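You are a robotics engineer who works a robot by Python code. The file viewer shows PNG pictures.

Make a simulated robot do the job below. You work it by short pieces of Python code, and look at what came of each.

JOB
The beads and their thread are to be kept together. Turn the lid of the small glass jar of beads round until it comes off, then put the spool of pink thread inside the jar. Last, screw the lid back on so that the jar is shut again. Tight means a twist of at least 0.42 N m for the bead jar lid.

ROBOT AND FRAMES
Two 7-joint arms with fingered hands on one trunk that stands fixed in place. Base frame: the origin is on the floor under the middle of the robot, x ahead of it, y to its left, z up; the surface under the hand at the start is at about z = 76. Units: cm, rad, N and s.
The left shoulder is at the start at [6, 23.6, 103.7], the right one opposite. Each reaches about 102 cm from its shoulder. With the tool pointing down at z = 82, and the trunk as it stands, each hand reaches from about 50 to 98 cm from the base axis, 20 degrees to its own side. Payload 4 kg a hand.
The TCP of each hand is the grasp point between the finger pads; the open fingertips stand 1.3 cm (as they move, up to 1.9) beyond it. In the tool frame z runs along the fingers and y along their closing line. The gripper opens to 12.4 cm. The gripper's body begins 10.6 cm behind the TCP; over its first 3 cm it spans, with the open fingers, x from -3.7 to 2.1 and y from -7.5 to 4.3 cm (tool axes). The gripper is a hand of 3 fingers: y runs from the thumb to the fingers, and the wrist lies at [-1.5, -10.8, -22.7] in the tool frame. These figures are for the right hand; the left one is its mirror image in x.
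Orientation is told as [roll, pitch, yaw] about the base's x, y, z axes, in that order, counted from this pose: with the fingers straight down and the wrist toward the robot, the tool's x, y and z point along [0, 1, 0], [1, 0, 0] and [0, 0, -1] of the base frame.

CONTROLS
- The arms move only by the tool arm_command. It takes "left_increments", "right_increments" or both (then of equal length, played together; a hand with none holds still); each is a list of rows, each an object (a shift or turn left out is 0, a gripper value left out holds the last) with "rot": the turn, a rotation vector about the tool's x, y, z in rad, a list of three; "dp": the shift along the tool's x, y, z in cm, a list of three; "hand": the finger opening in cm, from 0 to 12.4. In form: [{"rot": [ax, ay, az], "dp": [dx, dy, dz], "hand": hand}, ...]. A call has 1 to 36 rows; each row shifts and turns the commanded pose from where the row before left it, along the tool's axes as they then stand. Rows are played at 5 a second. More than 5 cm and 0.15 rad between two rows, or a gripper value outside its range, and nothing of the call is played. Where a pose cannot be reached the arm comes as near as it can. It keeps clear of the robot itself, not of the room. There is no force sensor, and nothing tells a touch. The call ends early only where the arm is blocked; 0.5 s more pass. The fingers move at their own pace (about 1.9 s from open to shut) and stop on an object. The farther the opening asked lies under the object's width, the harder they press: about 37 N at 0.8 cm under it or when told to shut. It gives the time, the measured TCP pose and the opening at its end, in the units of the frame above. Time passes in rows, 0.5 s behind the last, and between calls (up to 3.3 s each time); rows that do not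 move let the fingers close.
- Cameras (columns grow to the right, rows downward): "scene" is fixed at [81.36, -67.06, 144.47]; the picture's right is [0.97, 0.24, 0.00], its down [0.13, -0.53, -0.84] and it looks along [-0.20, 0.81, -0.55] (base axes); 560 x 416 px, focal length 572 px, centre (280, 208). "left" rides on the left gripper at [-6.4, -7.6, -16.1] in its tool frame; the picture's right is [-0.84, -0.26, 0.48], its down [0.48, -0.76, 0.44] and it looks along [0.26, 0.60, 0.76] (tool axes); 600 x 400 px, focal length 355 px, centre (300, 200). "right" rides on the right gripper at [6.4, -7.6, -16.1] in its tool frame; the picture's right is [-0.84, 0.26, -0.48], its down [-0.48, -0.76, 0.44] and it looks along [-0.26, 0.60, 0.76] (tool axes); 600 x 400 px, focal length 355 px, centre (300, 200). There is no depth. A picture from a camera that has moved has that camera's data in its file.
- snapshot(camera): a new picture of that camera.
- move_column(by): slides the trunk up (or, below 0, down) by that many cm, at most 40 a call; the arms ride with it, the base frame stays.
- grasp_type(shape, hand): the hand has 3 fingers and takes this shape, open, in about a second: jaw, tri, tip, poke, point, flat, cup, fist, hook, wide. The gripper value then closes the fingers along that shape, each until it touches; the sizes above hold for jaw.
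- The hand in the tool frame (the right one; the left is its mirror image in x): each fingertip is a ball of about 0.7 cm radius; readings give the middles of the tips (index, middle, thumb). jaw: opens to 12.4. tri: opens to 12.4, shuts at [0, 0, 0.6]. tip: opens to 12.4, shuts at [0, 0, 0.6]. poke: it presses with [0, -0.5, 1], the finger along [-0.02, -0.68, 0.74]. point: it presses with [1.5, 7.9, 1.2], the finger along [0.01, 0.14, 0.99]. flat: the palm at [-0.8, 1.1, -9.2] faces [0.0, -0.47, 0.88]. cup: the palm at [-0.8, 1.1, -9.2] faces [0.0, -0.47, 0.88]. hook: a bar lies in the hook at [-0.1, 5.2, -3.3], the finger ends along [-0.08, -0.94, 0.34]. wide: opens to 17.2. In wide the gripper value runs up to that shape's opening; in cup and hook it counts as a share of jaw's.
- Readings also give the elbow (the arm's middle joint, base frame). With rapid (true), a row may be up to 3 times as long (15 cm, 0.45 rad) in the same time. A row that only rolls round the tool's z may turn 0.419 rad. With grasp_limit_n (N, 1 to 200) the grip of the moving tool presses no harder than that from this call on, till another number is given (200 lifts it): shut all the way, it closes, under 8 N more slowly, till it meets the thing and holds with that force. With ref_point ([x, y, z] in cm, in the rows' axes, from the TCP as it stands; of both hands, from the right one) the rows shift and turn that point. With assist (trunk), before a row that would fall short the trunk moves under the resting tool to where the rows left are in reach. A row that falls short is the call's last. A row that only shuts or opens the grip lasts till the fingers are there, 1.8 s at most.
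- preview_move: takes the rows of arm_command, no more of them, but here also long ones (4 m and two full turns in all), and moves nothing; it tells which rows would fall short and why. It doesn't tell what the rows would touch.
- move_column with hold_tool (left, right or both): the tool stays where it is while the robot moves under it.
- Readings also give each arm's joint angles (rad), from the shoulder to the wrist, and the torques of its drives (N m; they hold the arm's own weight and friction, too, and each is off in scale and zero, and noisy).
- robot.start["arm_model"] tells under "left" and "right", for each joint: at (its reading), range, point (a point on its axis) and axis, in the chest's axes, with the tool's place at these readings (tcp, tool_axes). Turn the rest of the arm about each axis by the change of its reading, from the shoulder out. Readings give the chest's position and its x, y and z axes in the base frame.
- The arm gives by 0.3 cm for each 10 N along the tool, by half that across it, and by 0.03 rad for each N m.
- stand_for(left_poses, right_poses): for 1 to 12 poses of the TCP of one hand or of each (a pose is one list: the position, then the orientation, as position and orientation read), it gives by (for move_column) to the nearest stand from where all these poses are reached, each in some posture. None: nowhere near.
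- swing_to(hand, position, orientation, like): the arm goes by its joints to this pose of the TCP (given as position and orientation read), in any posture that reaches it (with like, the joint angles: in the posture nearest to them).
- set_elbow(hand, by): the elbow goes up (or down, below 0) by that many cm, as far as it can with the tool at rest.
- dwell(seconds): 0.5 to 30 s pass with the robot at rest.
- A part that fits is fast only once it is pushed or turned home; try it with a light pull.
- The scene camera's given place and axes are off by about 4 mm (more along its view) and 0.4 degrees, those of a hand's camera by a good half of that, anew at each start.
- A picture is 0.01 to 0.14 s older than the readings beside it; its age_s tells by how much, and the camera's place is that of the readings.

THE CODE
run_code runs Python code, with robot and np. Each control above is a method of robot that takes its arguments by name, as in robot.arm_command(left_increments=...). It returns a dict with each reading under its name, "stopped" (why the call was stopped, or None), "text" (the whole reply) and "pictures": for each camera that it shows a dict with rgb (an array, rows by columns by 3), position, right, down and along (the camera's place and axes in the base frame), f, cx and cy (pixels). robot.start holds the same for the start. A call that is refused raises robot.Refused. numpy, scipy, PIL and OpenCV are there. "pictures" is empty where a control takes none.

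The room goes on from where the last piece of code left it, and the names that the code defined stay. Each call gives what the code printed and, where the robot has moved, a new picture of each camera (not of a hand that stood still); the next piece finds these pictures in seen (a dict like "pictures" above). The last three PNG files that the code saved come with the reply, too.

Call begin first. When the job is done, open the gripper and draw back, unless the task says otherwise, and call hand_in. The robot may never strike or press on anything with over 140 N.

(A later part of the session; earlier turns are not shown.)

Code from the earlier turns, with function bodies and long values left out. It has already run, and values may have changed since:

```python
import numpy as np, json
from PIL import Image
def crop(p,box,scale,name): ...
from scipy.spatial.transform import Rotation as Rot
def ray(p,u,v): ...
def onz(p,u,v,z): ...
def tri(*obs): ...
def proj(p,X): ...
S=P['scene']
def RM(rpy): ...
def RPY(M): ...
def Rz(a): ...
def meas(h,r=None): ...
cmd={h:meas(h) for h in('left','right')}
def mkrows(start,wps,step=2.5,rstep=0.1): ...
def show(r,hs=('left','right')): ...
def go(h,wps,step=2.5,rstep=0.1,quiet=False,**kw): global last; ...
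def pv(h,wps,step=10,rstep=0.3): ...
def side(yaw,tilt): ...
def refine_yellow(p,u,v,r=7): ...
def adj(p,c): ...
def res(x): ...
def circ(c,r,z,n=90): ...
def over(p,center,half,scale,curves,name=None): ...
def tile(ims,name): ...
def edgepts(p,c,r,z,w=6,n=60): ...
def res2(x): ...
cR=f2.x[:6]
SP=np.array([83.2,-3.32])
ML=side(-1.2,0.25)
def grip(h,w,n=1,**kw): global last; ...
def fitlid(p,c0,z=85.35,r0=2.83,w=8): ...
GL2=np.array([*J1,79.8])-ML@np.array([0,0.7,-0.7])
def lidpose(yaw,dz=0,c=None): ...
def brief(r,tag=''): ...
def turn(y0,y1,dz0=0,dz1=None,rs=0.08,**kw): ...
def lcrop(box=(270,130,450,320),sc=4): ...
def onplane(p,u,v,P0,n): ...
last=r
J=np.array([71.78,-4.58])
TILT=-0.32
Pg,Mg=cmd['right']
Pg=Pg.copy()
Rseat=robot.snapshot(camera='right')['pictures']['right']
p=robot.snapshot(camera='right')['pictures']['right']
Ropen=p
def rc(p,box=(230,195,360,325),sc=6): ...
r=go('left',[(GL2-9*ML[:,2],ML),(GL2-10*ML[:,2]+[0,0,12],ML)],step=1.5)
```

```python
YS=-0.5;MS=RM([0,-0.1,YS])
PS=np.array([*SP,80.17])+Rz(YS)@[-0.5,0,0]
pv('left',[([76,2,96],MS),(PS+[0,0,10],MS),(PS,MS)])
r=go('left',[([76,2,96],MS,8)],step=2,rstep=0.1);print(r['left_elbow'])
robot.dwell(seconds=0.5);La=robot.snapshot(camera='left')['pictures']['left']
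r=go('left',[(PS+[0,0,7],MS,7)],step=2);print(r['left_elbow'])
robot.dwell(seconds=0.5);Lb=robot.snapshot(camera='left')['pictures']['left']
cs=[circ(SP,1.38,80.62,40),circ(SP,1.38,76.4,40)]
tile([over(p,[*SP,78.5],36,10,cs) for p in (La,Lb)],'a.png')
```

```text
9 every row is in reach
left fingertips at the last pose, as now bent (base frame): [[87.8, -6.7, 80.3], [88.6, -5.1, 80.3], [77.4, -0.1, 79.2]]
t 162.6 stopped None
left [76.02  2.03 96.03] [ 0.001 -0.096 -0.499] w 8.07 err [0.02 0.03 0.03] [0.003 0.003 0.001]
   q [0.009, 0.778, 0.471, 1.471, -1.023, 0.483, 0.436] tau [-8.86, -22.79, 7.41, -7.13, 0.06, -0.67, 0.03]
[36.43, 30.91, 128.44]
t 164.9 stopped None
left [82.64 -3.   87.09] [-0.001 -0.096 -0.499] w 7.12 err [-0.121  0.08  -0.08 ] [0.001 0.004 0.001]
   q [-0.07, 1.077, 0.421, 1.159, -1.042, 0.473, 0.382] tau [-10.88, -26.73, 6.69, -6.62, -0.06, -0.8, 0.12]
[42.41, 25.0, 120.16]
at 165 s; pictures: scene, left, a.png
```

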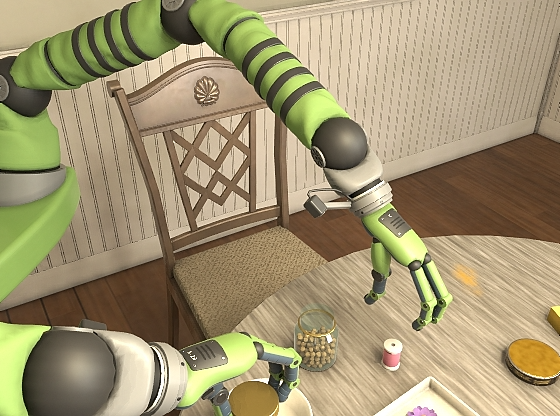

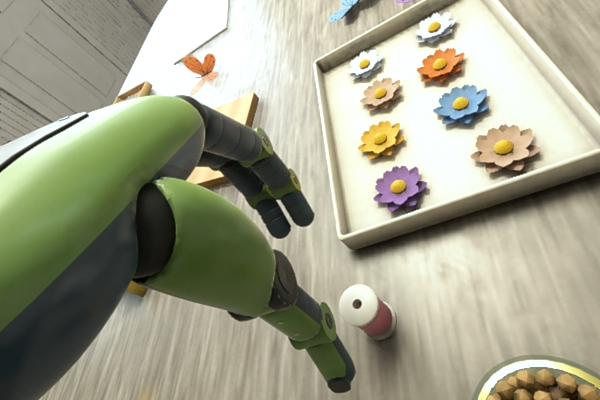

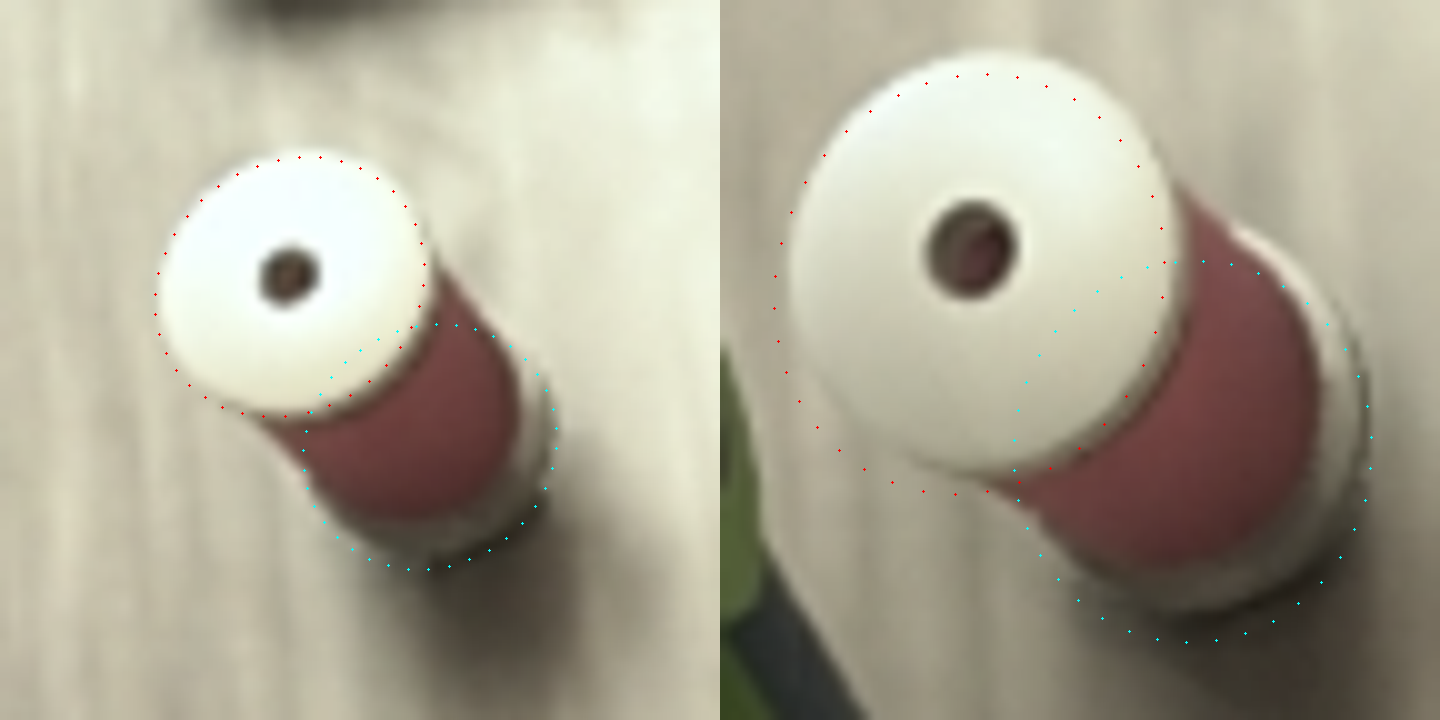

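```python
PS=PS+[0.08,-0.08,0]
r=go('left',[(PS+[0,0,2.5],MS,4.6)],step=1.2)
e=meas('left')[0]-cmd['left'][0]
r=go('left',[(PS-e*[0.7,0.7,0],MS)],step=0.6);print(PS,r['left_fingertips'])
crop(robot.snapshot(camera='scene')['pictures']['scene'],(350,300,440,385),9,'a.png')
crop(robot.snapshot(camera='right')['pictures']['right'],(190,90,290,180),8,'b.png')
```

```text
t 166.7 stopped None
left [82.82 -3.08 82.83] [-0.001 -0.098 -0.499] w 4.66 err [-0.021  0.08   0.16 ] [0.    0.002 0.001]
   q [-0.066, 1.129, 0.386, 1.164, -1.103, 0.41, 0.442] tau [-11.08, -26.94, 6.53, -6.38, -0.09, -0.81, 0.14]
t 168.1 stopped None
left [82.79 -3.23 80.24] [-0.001 -0.098 -0.499] w 4.64 err [-0.066 -0.014  0.07 ] [0.    0.002 0.001]
   q [-0.073, 1.157, 0.347, 1.164, -1.119, 0.367, 0.471] tau [-10.89, -26.68, 6.31, -6.67, -0.12, -0.8, 0.1]
[82.841 -3.16  80.17 ] [[-0.8, 2.97, 0.5], [0.9, 3.0, 0.54], [-0.01, -3.07, 0.68]]
at 168 s; pictures: scene, left, a.png, b.png
```

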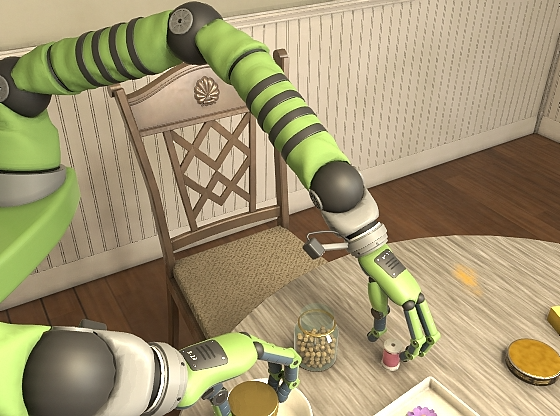

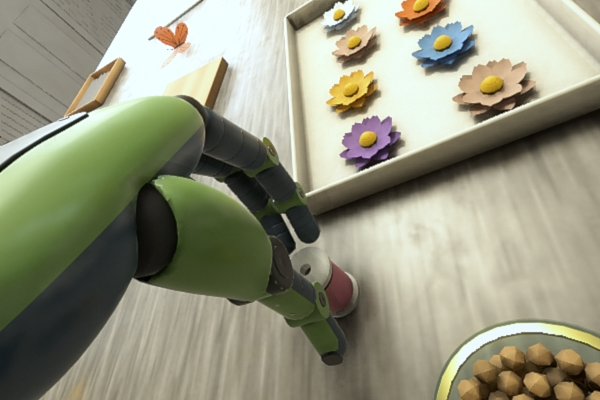

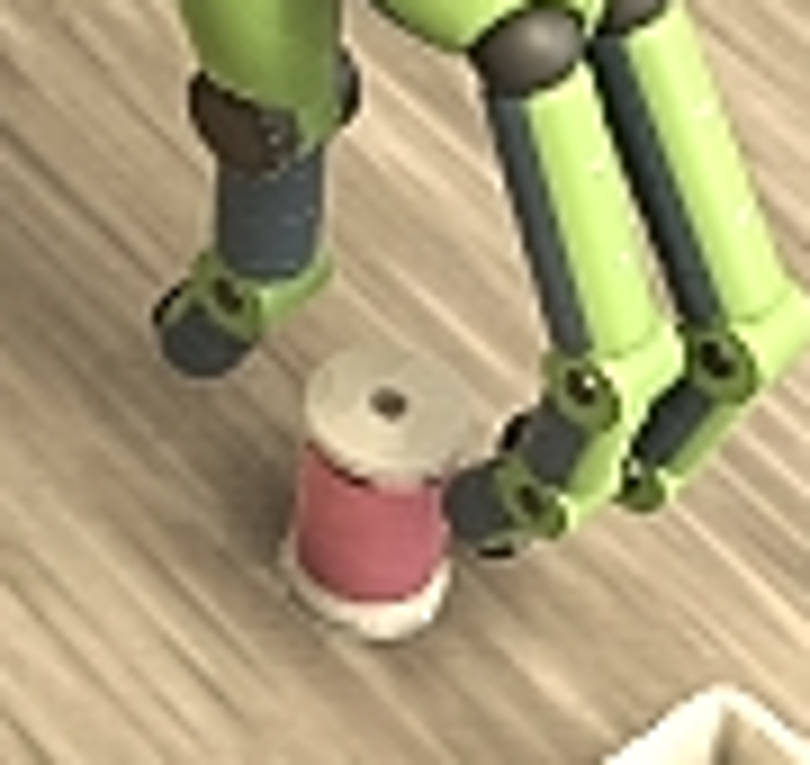

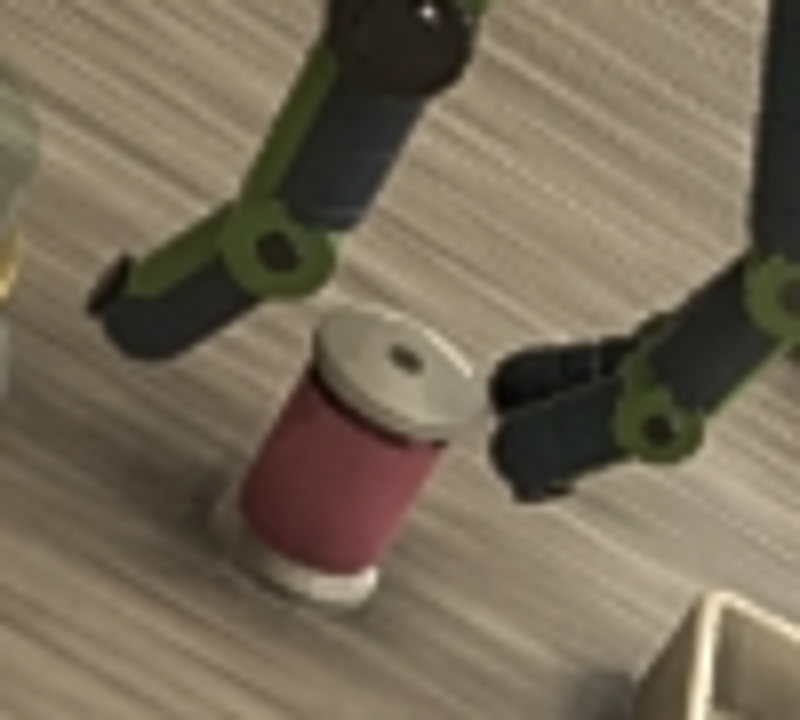

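```python
p=robot.snapshot(camera='right')['pictures']['right'];c,M=meas('left')
print((proj(adj(p,cR),[c+M@t for t in last['left_fingertips']]+[[*SP,80.64]])-[190,90])*8)
r=go('left',[(cmd['left'][0]+Rz(YS)@[0.15,0,-0.3],MS)],step=0.6)
r=grip('left',0,n=5,grasp_limit_n=6)
crop(robot.snapshot(camera='right')['pictures']['right'],(190,90,290,180),8,'b.png')
```

```text
[[538.409 477.561]
 [534.387 419.481]
 [166.716 337.317]
 [406.907 352.753]]
t 168.8 stopped None
left [82.85 -3.18 79.85] [ 0.001 -0.098 -0.499] w 4.64 err [-0.138  0.108 -0.02 ] [0.002 0.001 0.001]
   q [-0.075, 1.166, 0.347, 1.154, -1.119, 0.367, 0.466] tau [-10.06, -26.39, 6.57, -6.76, 0.05, -0.64, 0.05]
t 171.3 stopped None
left [82.88 -3.17 79.89] [ 0.001 -0.098 -0.499] w 2.12 err [-0.108  0.118  0.02 ] [0.002 0.001 0.001]
   q [-0.073, 1.166, 0.349, 1.152, -1.119, 0.367, 0.466] tau [-10.48, -26.52, 6.36, -6.56, 0.0, -0.63, 0.03]
   tips [[-0.93, 1.84, 0.55], [0.91, 1.93, 0.45], [-0.01, -1.76, 0.74]]
at 171 s; pictures: scene, left, b.png
```

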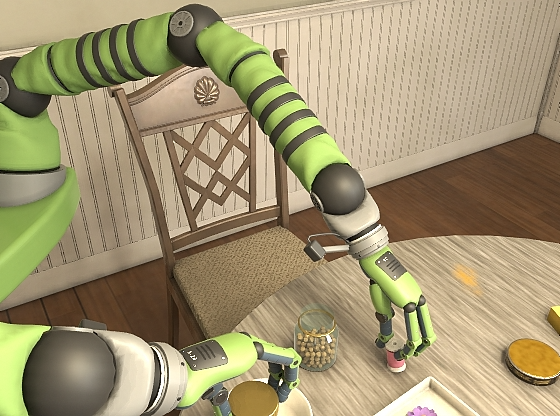

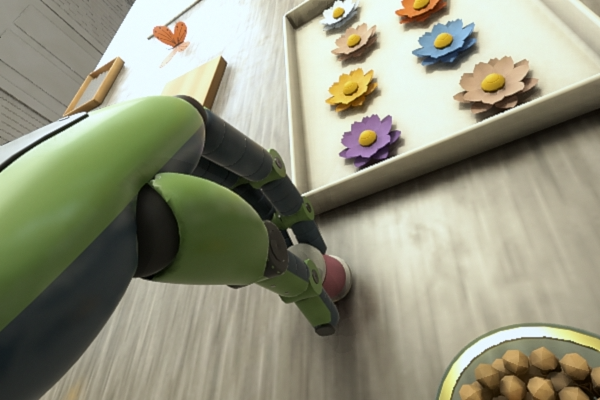

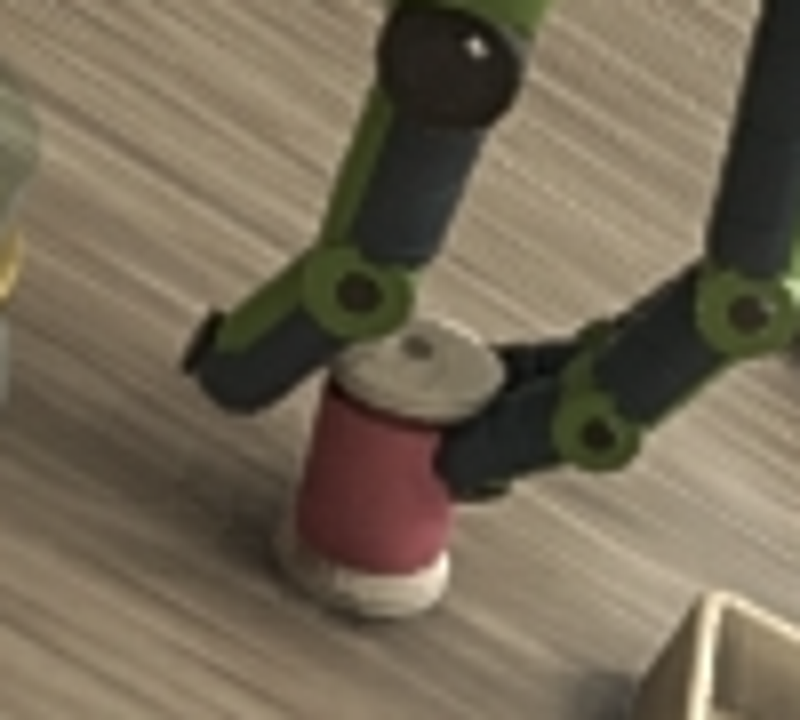

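```python
r=robot.arm_command(left_increments=[{'hand':2.5},{},{'hand':2.9},{},{'hand':3.3},{},{'hand':3.8},{},{'hand':4.4},{},{'hand':5.2},{}]);last=r
r=go('left',[(cmd['left'][0]+[0,0,0.6],MS)],step=0.6)
Rr=robot.snapshot(camera='right')['pictures']['right'];Ll=robot.snapshot(camera='left')['pictures']['left']
crop(Rr,(190,90,290,180),8,'a.png');crop(Ll,(260,200,380,340),6,'b.png')
crop(robot.snapshot(camera='scene')['pictures']['scene'],(350,300,440,385),9,'c.png')
```

```text
t 175.5 stopped None
left [82.88 -3.23 80.58] [-0.001 -0.098 -0.495] w 5.31 err [-0.108  0.058  0.11 ] [0.    0.002 0.005]
   q [-0.073, 1.159, 0.354, 1.154, -1.112, 0.375, 0.461] tau [-10.49, -26.84, 6.87, -6.55, 0.05, -0.64, 0.04]
at 175 s; pictures: scene, left, a.png, b.png, c.png
```

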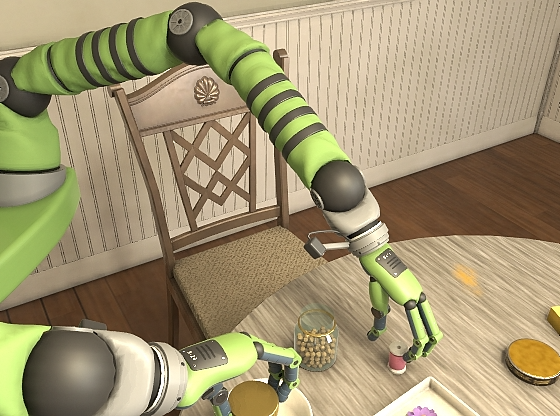

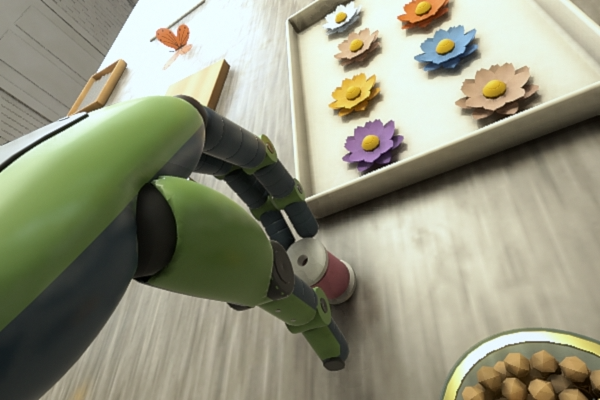

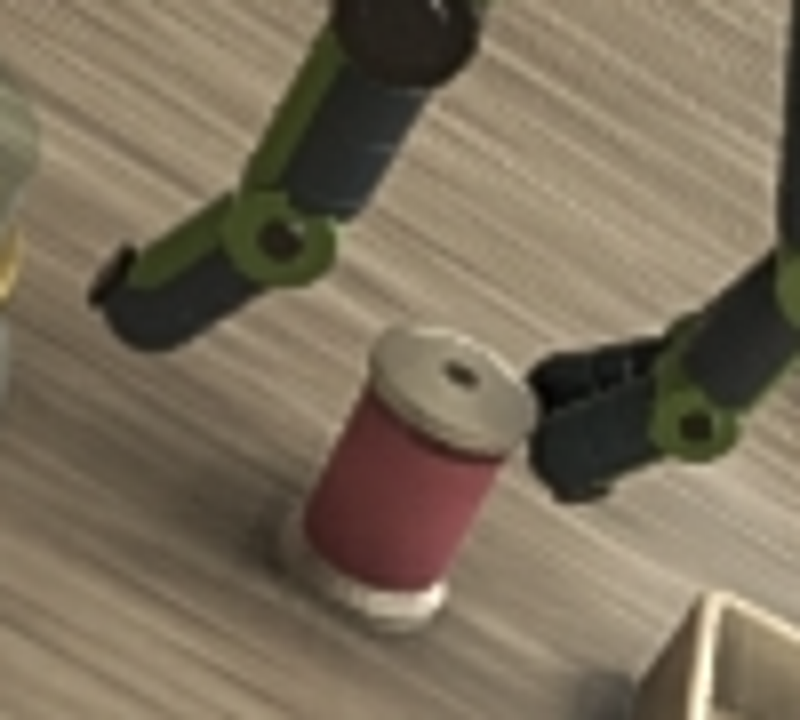

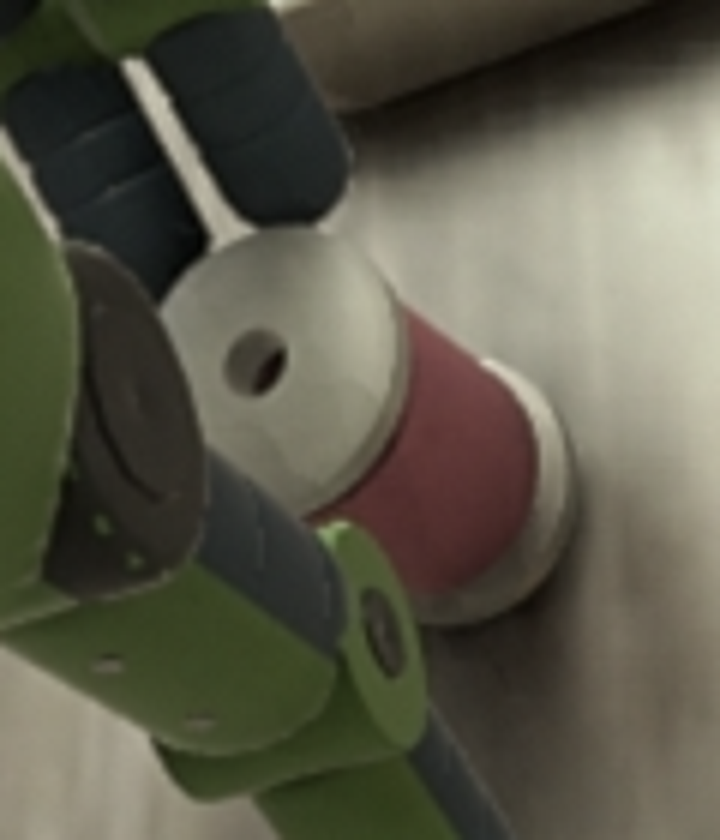

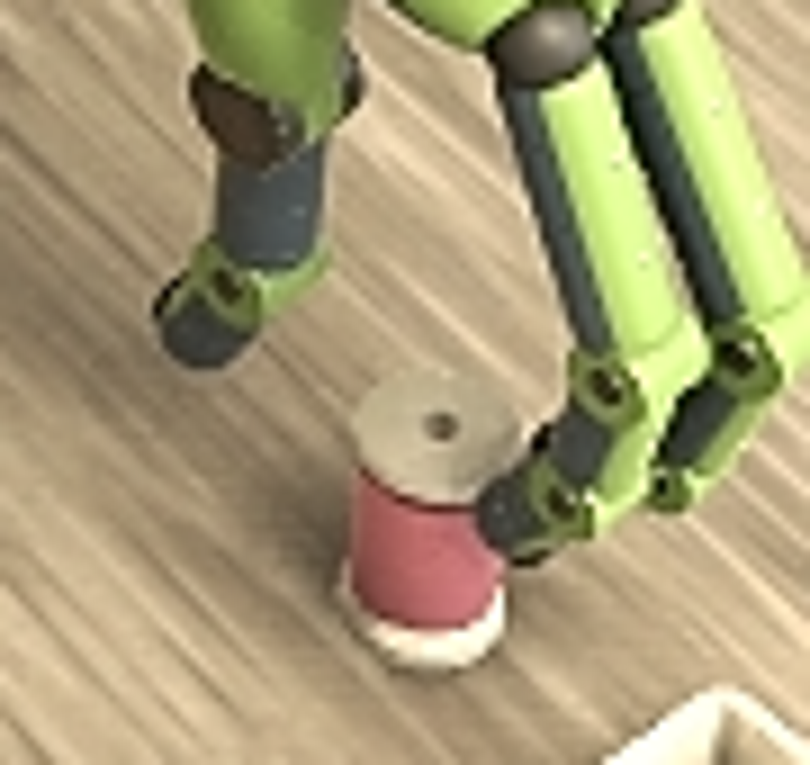

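```python
d=onz(S,350+441/9,300+425/9,80.6)-onz(S,350+390/9,300+402/9,80.6)
print(SP+d[:2],onz(Ll,260+255/6,200+362/6,80.62),onz(adj(Rr,cR),190+461/8,90+374/8,80.62))
SP2=(SP+d[:2]+onz(Ll,260+255/6,200+362/6,80.62)[:2])/2
MS=RM([0,-0.2,YS]);PS=np.array([*SP2,79.2])+Rz(YS)@[-0.56,0,0]
r=go('left',[(PS+[0.1,-0.07,1.5],MS)],step=0.5,rstep=0.04)
r=go('left',[(PS+[0.1,-0.07,0],MS,4.2)],step=0.5);print(PS)
i0=rc(robot.snapshot(camera='right')['pictures']['right'],(195,95,295,185),7)
r=grip('left',0,n=5,grasp_limit_n=6)
i1=rc(robot.snapshot(camera='right')['pictures']['right'],(195,95,295,185),7)
tile([i0,i1],'a.png')
```

```text
[84.058 -3.628] [84.106 -3.902 80.62 ] [84.102 -3.667 80.62 ]
t 176.4 stopped None
left [83.72 -3.45 80.77] [ 0.002 -0.196 -0.499] w 5.31 err [0.029 0.117 0.07 ] [0.004 0.003 0.001]
   q [-0.14, 1.121, 0.197, 1.22, -1.199, 0.188, 0.649] tau [-10.73, -26.36, 5.46, -7.48, -0.05, -0.81, 0.1]
t 177.5 stopped None
left [83.58 -3.52 79.39] [ 0.002 -0.194 -0.499] w 4.21 err [-0.111  0.047  0.19 ] [0.005 0.004 0.001]
   q [-0.155, 1.14, 0.155, 1.215, -1.208, 0.155, 0.681] tau [-10.77, -26.6, 5.06, -7.19, -0.05, -0.75, 0.1]
[83.591 -3.497 79.2  ]
t 179.3 stopped None
left [83.58 -3.5  79.38] [ 0.002 -0.194 -0.499] w 2.22 err [-0.111  0.067  0.18 ] [0.005 0.004 0.001]
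   q [-0.155, 1.14, 0.155, 1.215, -1.208, 0.155, 0.681] tau [-10.52, -26.59, 5.14, -7.46, 0.02, -0.74, 0.08]
   tips [[-0.79, 2.01, 0.52], [0.92, 1.76, 0.44], [-0.03, -1.8, 0.78]]
at 179 s; pictures: scene, left, a.png
```

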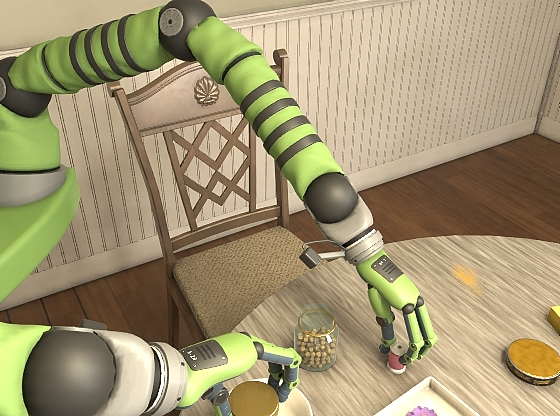

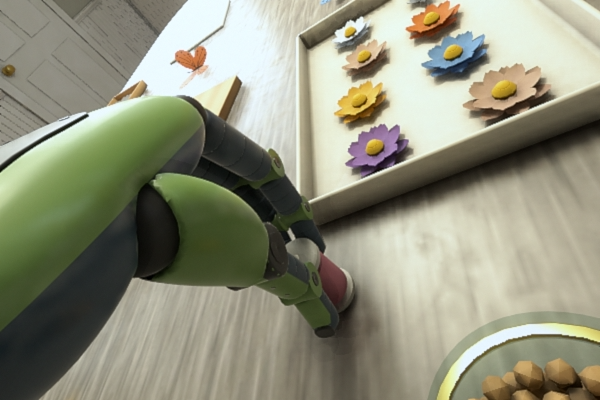

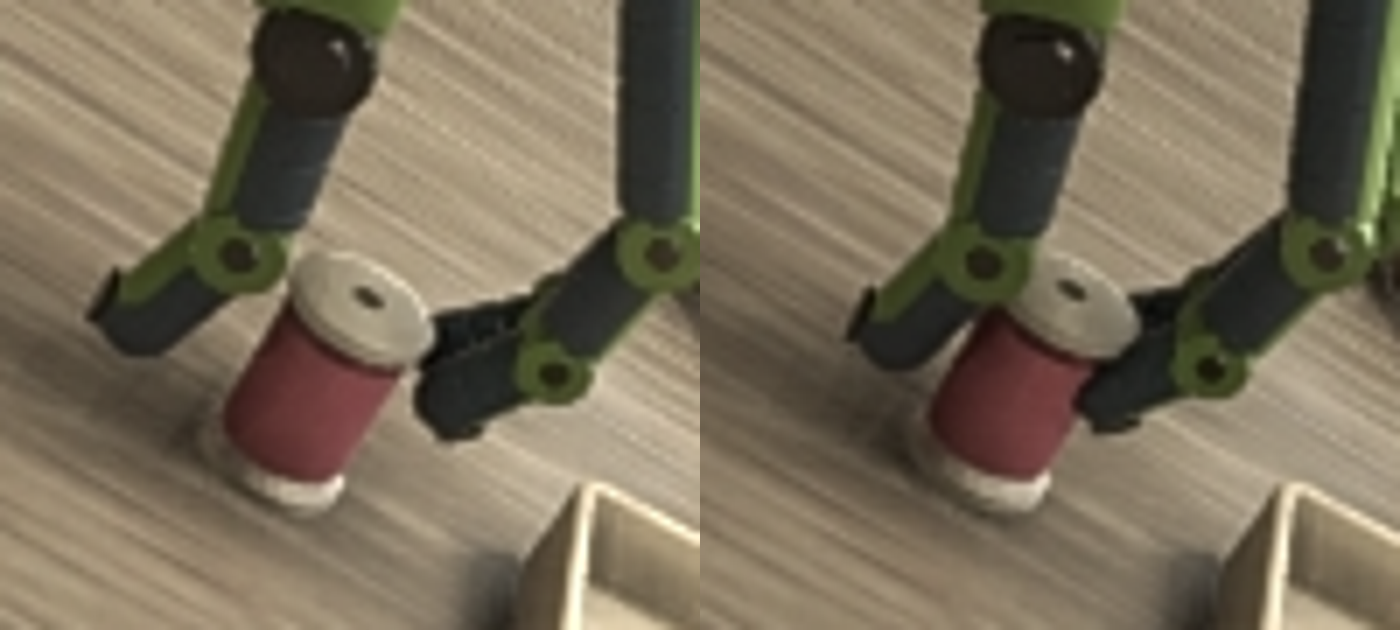

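```python
Pq=cmd['left'][0].copy();Pq_meas=meas('left');ims=[]
for d in (0.6,2.0):
    r=go('left',[(Pq+[0,0,d],MS)],step=0.4);print(r['left_fingertips'])
    ims.append(rc(robot.snapshot(camera='right')['pictures']['right'],(195,85,295,185),7))
tile(ims,'a.png')
```

```text
t 180.1 stopped None
left [83.54 -3.45 79.77] [ 0.003 -0.194 -0.496] w 2.22 err [-0.151  0.117 -0.03 ] [0.005 0.004 0.005]
   q [-0.15, 1.133, 0.169, 1.216, -1.203, 0.168, 0.668] tau [-10.2, -26.94, 5.56, -7.62, 0.07, -0.62, 0.04]
[[-0.79, 2.01, 0.52], [0.92, 1.76, 0.44], [-0.03, -1.8, 0.78]]
t 181.3 stopped None
left [83.62 -3.42 81.22] [ 0.    -0.194 -0.5  ] w 2.2 err [-0.071  0.147  0.02 ] [ 0.003  0.005 -0.   ]
   q [-0.138, 1.115, 0.206, 1.218, -1.185, 0.199, 0.632] tau [-9.92, -26.16, 5.97, -7.44, 0.06, -0.62, 0.08]
[[-0.77, 1.85, 0.48], [0.92, 1.76, 0.44], [-0.03, -1.8, 0.78]]
at 181 s; pictures: scene, left, a.png
```

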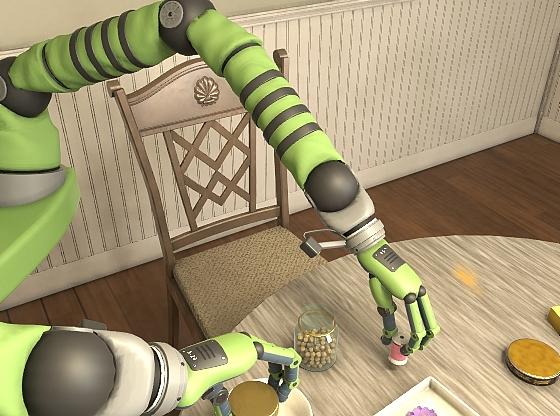

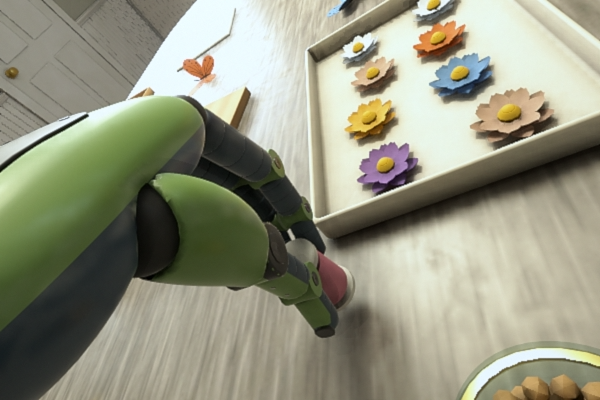

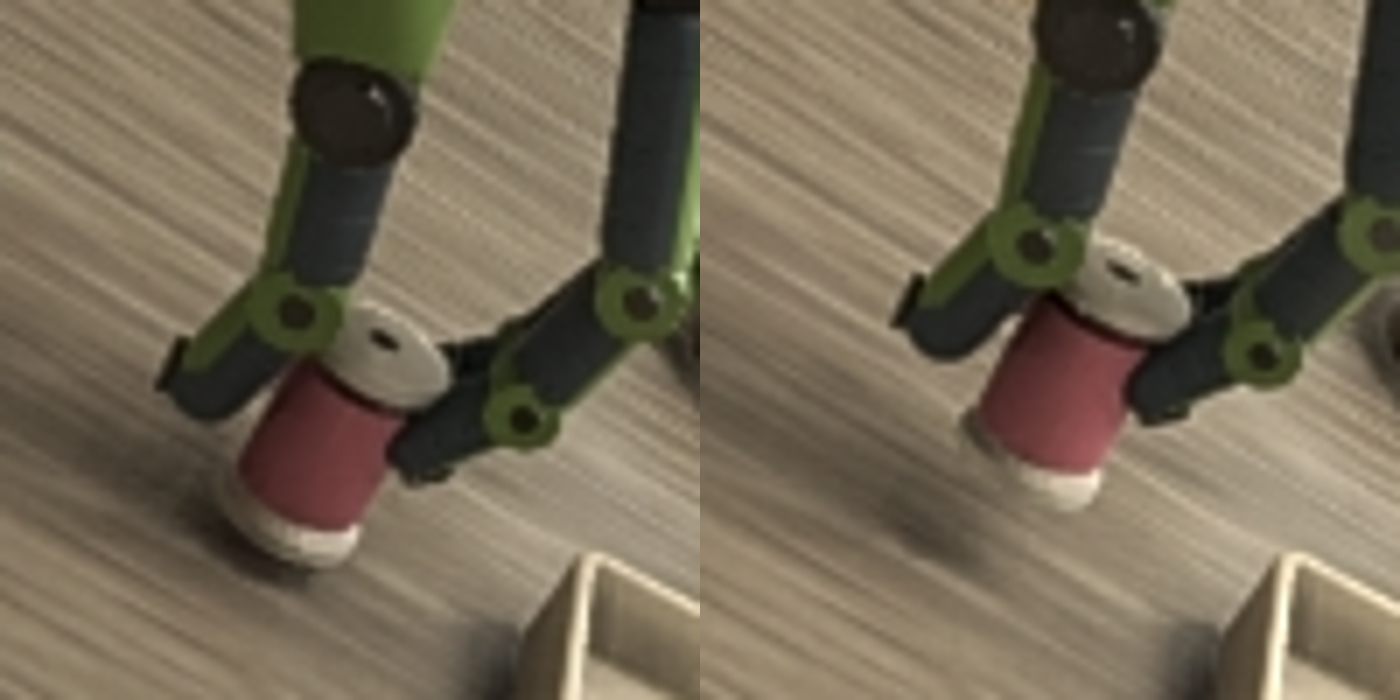

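```python
Rr=robot.snapshot(camera='right')['pictures']['right']
ydir=Rz(YS)@[1,0,0]
PJ=np.array([*J,0])+0.15*ydir
r=go('left',[(Pq+[0,0,11.3],MS),(PJ+[0.08,-0.08,90.5],MS),(PJ+[0.08,-0.08,89],MS)],step=1.3);print(r['left_fingertips'],r['left_elbow'])
robot.dwell(seconds=0.5)
Rr=robot.snapshot(camera='right')['pictures']['right'];Ll=robot.snapshot(camera='left')['pictures']['left'];Ss=robot.snapshot(camera='scene')['pictures']['scene']
cv=[circ(J,2.6,85.1,50),circ(J,2.95,83.45,50)]
over(adj(Rr,cR),[*J,85],60,7,cv,'a.png');over(Ll,[*J,85],80,6,cv,'b.png');crop(Ss,(275,265,375,375),8,'c.png')
```

```text
t 185.8 stopped None
left [71.91 -4.53 88.94] [ 0.002 -0.194 -0.5  ] w 2.2 err [-0.082  0.202 -0.06 ] [0.005 0.004 0.   ]
   q [-0.71, 0.85, -0.489, 1.686, -1.237, -0.14, 1.157] tau [-8.72, -20.38, -0.18, -8.42, 0.27, -0.47, 0.02]
[[-0.77, 1.85, 0.48], [0.92, 1.76, 0.44], [-0.03, -1.8, 0.78]] [31.74, 13.19, 132.46]
at 186 s; pictures: scene, left, a.png, b.png, c.png
```

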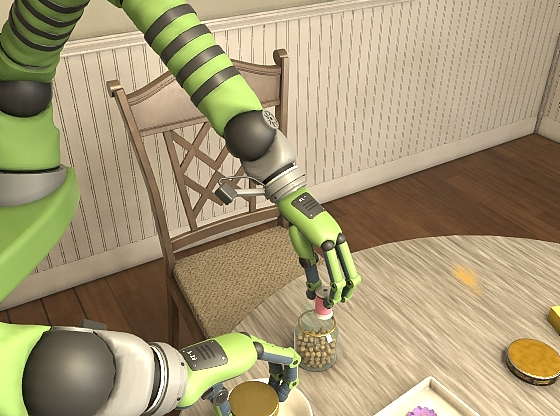

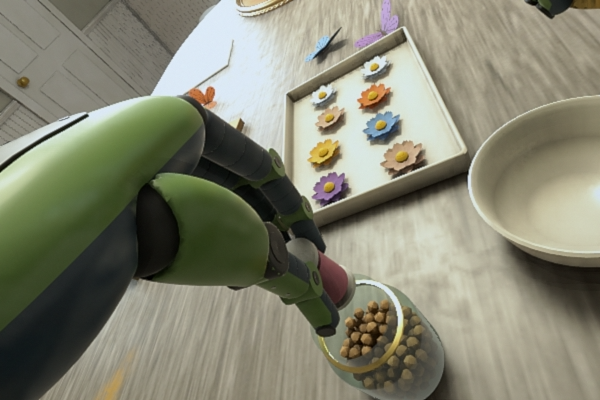

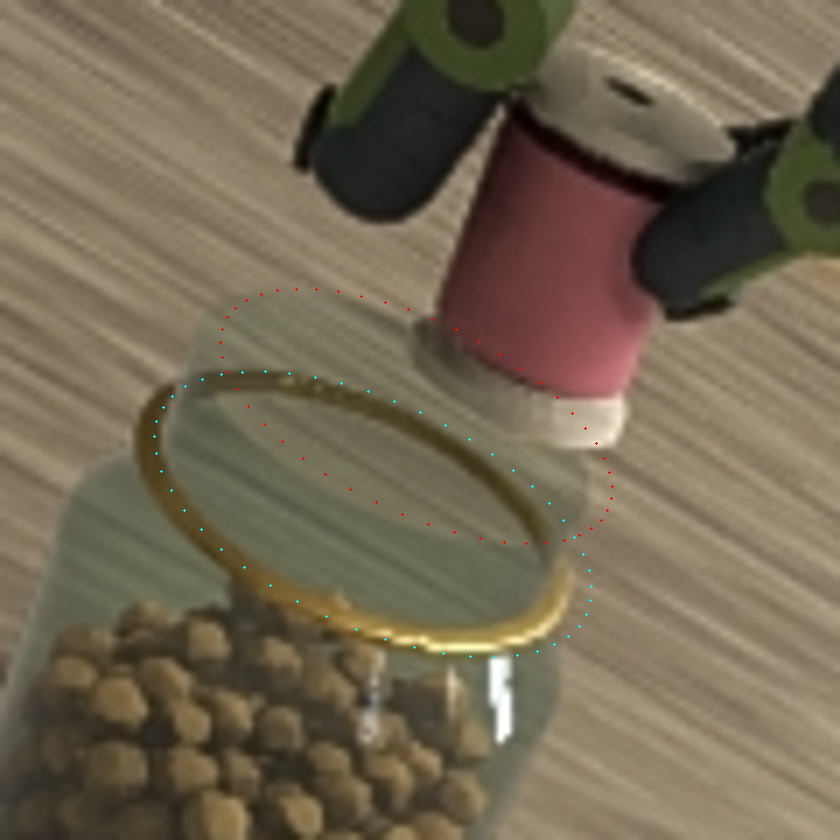

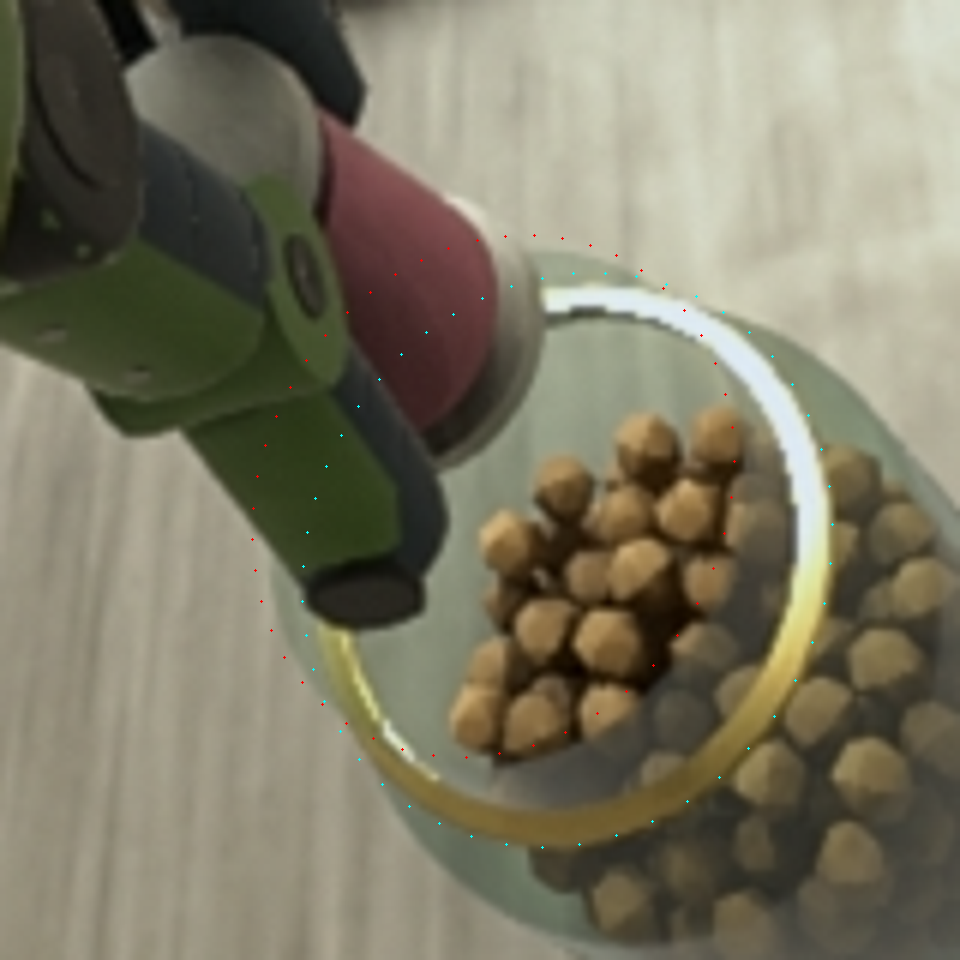

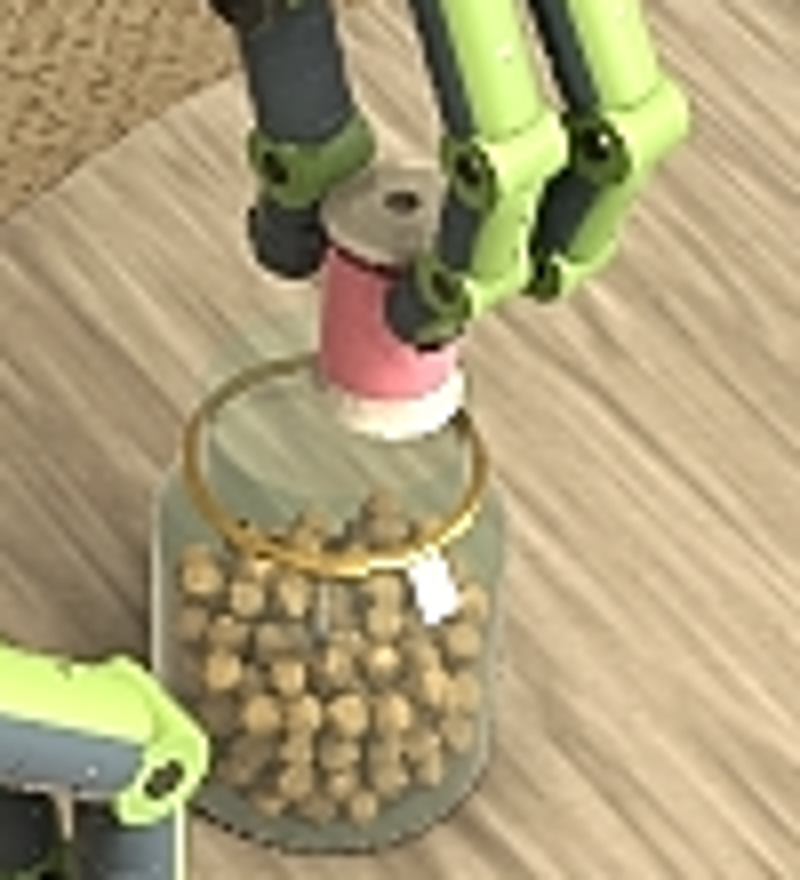

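```python
def org(p,center,half):
    u,v=proj(p,center);return np.array([int(u-half),int(v-half)])
Ra=adj(Rr,cR);oR=org(Ra,[*J,85],60);oL=org(Ll,[*J,85],80);oS=np.array([275,265])
def t3(a,b,c): return tri((Ra,*(oR+np.array(a)/7)),(Ll,*(oL+np.array(b)/6)),(Ss,*(oS+np.array(c)/8+[1,-5.5])))
ring=t3((356,511),(573,563),(337,464));bot=t3((516,388),(418,336),(397,391));top=t3((625,95),(218,150),(402,202));th=t3((380,155),(372,545),(290,238))
print(ring,bot,top,th)
for X in (bot,top,th): print(Rz(YS).T@(X[0]-ring[0]))
```

```text
(array([71.546, -4.48 , 83.283]), [0.07, 0.07, 0.09]) (array([72.675, -5.136, 86.056]), [0.15, 0.09, 0.1]) (array([72.435, -5.077, 90.376]), [0.15, 0.22, 0.24]) (array([70.381, -3.646, 88.006]), [0.12, 0.13, 0.04])
[ 1.305 -0.035  2.773]
[ 1.067 -0.098  7.093]
[-1.422  0.173  4.723]
at 186 s; pictures: none, as the robot has not moved
```

```python
Pc=cmd['left'][0]-0.85*ydir
r=go('left',[(Pc,MS)],step=0.4)
r=go('left',[(Pc+[0,0,-2.1],MS)],step=0.4)
Rr=robot.snapshot(camera='right')['pictures']['right'];Ll=robot.snapshot(camera='left')['pictures']['left']
tile([over(adj(Rr,cR),[*J,85],60,6,[]),over(Ll,[*J,85],72,5,[])],'a.png')
```

```text
t 187.4 stopped None
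left [71.2  -4.27 89.08] [-0.003 -0.201 -0.5  ] w 2.19 err [-0.046  0.054  0.08 ] [-0.003  0.001 -0.001]
   q [-0.75, 0.848, -0.543, 1.719, -1.171, -0.18, 1.115] tau [-8.29, -20.72, -0.2, -7.35, 0.22, -0.44, 0.07]
t 189.1 stopped None
left [71.27 -4.23 86.88] [-0.003 -0.199 -0.5  ] w 2.17 err [ 0.024  0.094 -0.02 ] [-0.002  0.002 -0.001]
   q [-0.784, 0.908, -0.609, 1.724, -1.065, -0.244, 1.052] tau [-8.66, -20.37, -1.33, -7.66, 0.39, -0.54, 0.06]
at 189 s; pictures: scene, left, a.png
```

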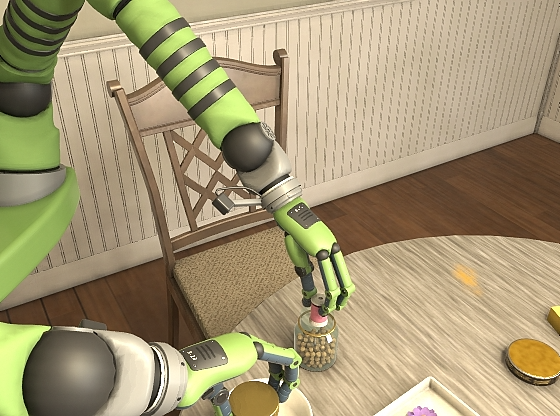

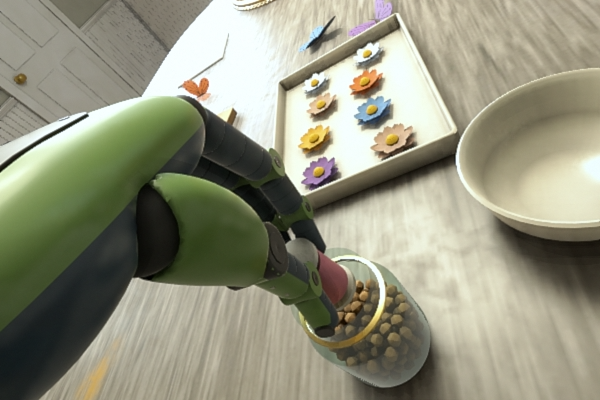

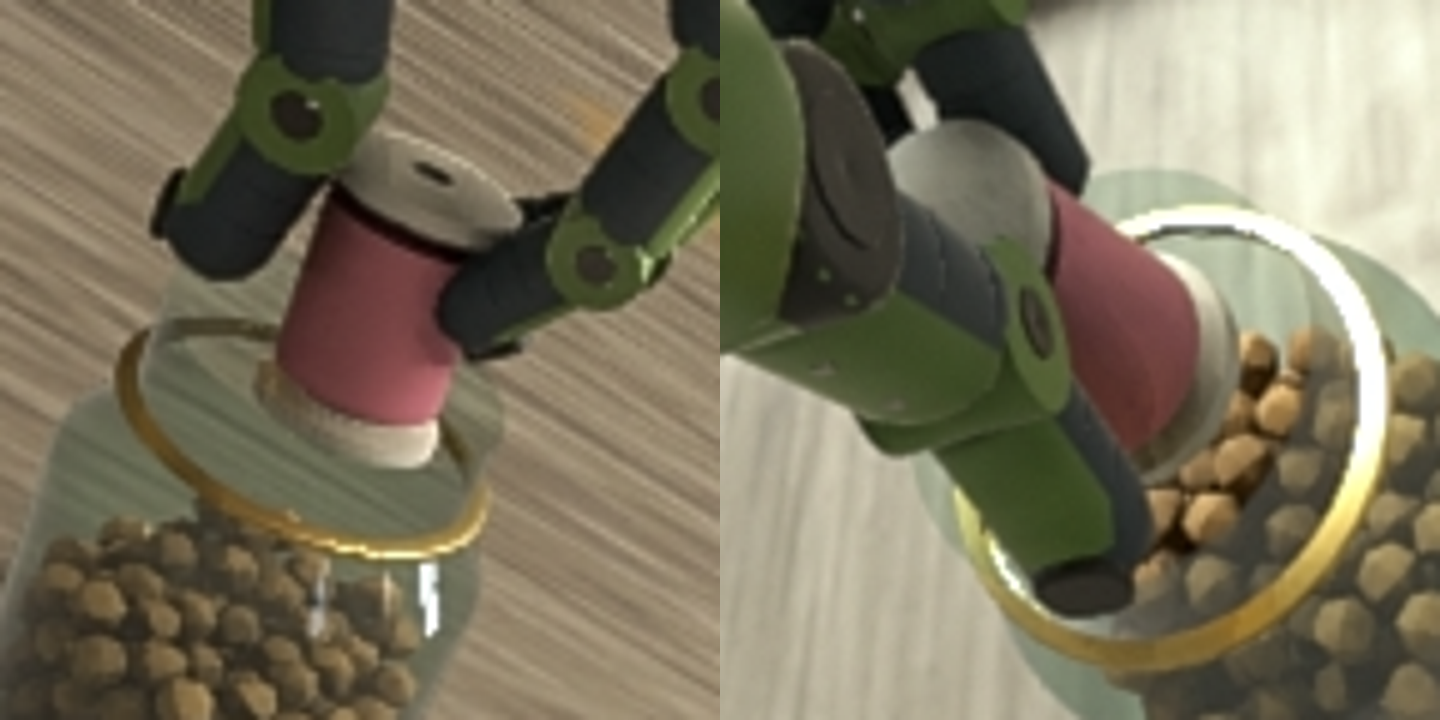

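```python
r=robot.arm_command(left_increments=[{'hand':2.4},{},{},{'hand':2.8},{},{},{'hand':3.3},{},{'hand':3.8},{}]);last=r
i0=over(adj(robot.snapshot(camera='right')['pictures']['right'],cR),[*J,83],60,6,[])
r=go('left',[(Pc+[0,0,5],MS)],step=1.0)
Rr=robot.snapshot(camera='right')['pictures']['right'];Ll=robot.snapshot(camera='left')['pictures']['left']
tile([i0,over(adj(Rr,cR),[*J,82],60,6,[])],'a.png');over(Ll,[*J,83],72,6,[],'b.png')
```

```text
t 193.9 stopped None
left [71.27 -4.29 94.01] [-0.001 -0.199 -0.5  ] w 3.75 err [0.024 0.034 0.01 ] [-0.     0.001 -0.   ]
   q [-0.401, 0.698, -0.016, 1.691, -1.312, 0.145, 1.019] tau [-7.91, -20.75, 4.24, -7.61, 0.07, -0.38, 0.04]
at 194 s; pictures: scene, left, a.png, b.png
```

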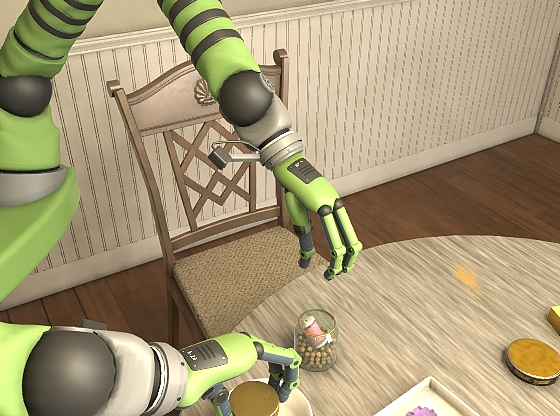

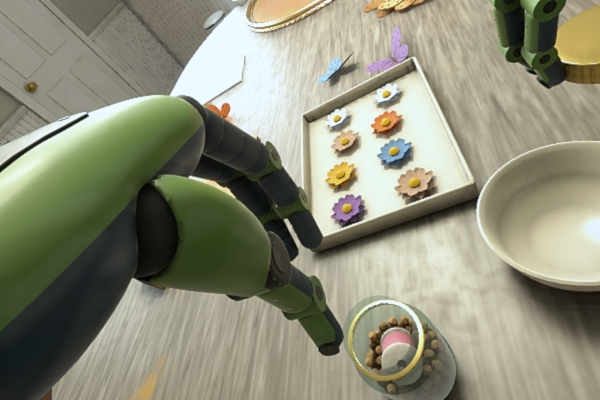

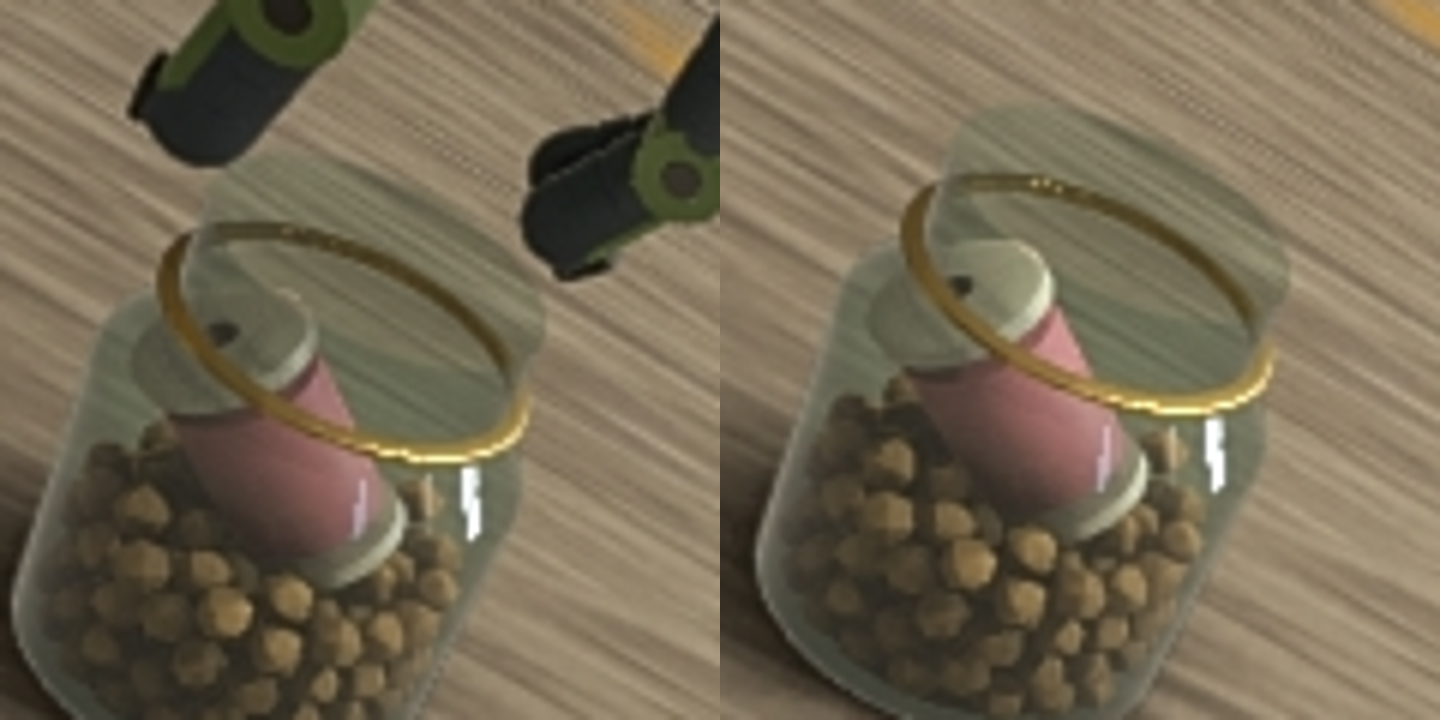

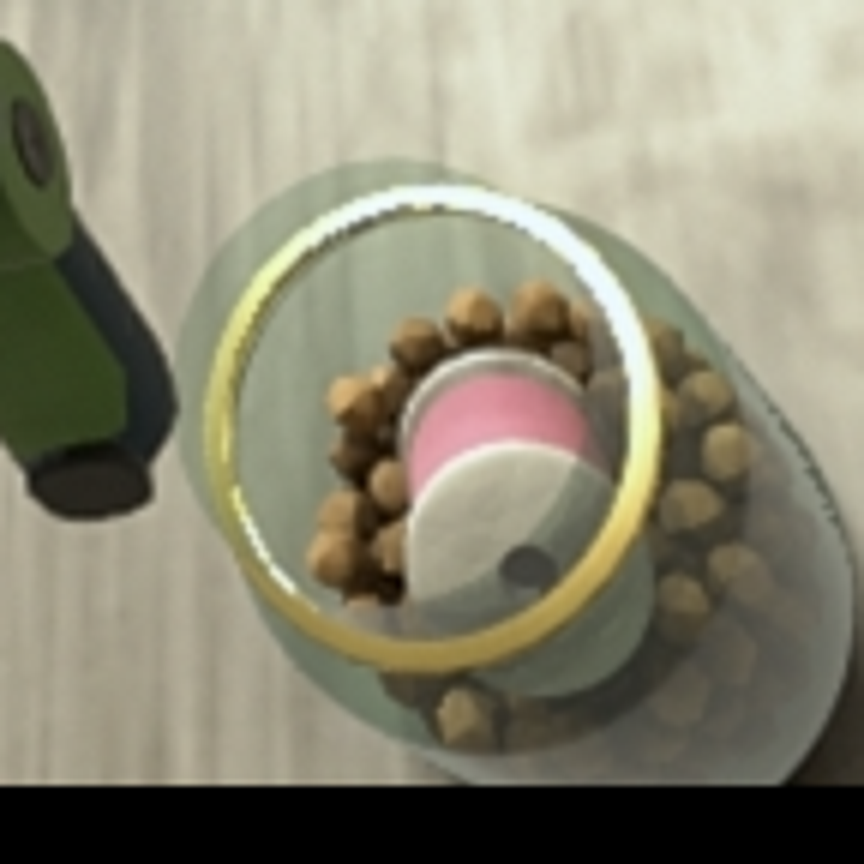

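```python
A=GL2-12*ML[:,2]+[0,0,14]
Mh=MS@Rot.from_rotvec(Rot.from_matrix(MS.T@ML).as_rotvec()*0.5).as_matrix()
r=go('left',[((cmd['left'][0]+A)/2+[0,0,2],Mh,11)],step=2,rstep=0.09);print(r['left_elbow'])
if r['left_elbow'][2]<122:
    r=robot.set_elbow(hand='left',by=10);last=r;print(r['left_elbow'])
r=go('left',[(A,ML)],step=2,rstep=0.09);print(r['left_elbow'])
if r['left_elbow'][2]<126:
    r=robot.set_elbow(hand='left',by=130-r['left_elbow'][2]);last=r;print(r['left_elbow'])
```

```text
t 196.9 stopped None
left [69.17  0.57 97.29] [-0.688 -0.249 -0.028] w 11.19 err [0.113 0.097 0.006] [ 0.001 -0.    -0.002]
   q [-0.499, 0.59, -0.4, 1.948, -0.866, -0.471, 1.225] tau [-7.46, -16.87, 2.38, -7.32, 0.19, -0.8, 0.07]
[28.38, 24.19, 136.28]
t 199.3 stopped None
left [66.86  5.32 96.53] [-1.32   0.     0.373] w 11.14 err [-0.007  0.05  -0.039] [0.001 0.    0.002]
   q [-0.272, 0.632, -0.312, 2.18, -0.569, -0.979, 1.464] tau [-7.26, -17.58, 2.42, -5.15, 0.0, -1.02, 0.08]
[31.63, 28.25, 133.91]
at 199 s; pictures: scene, left
```

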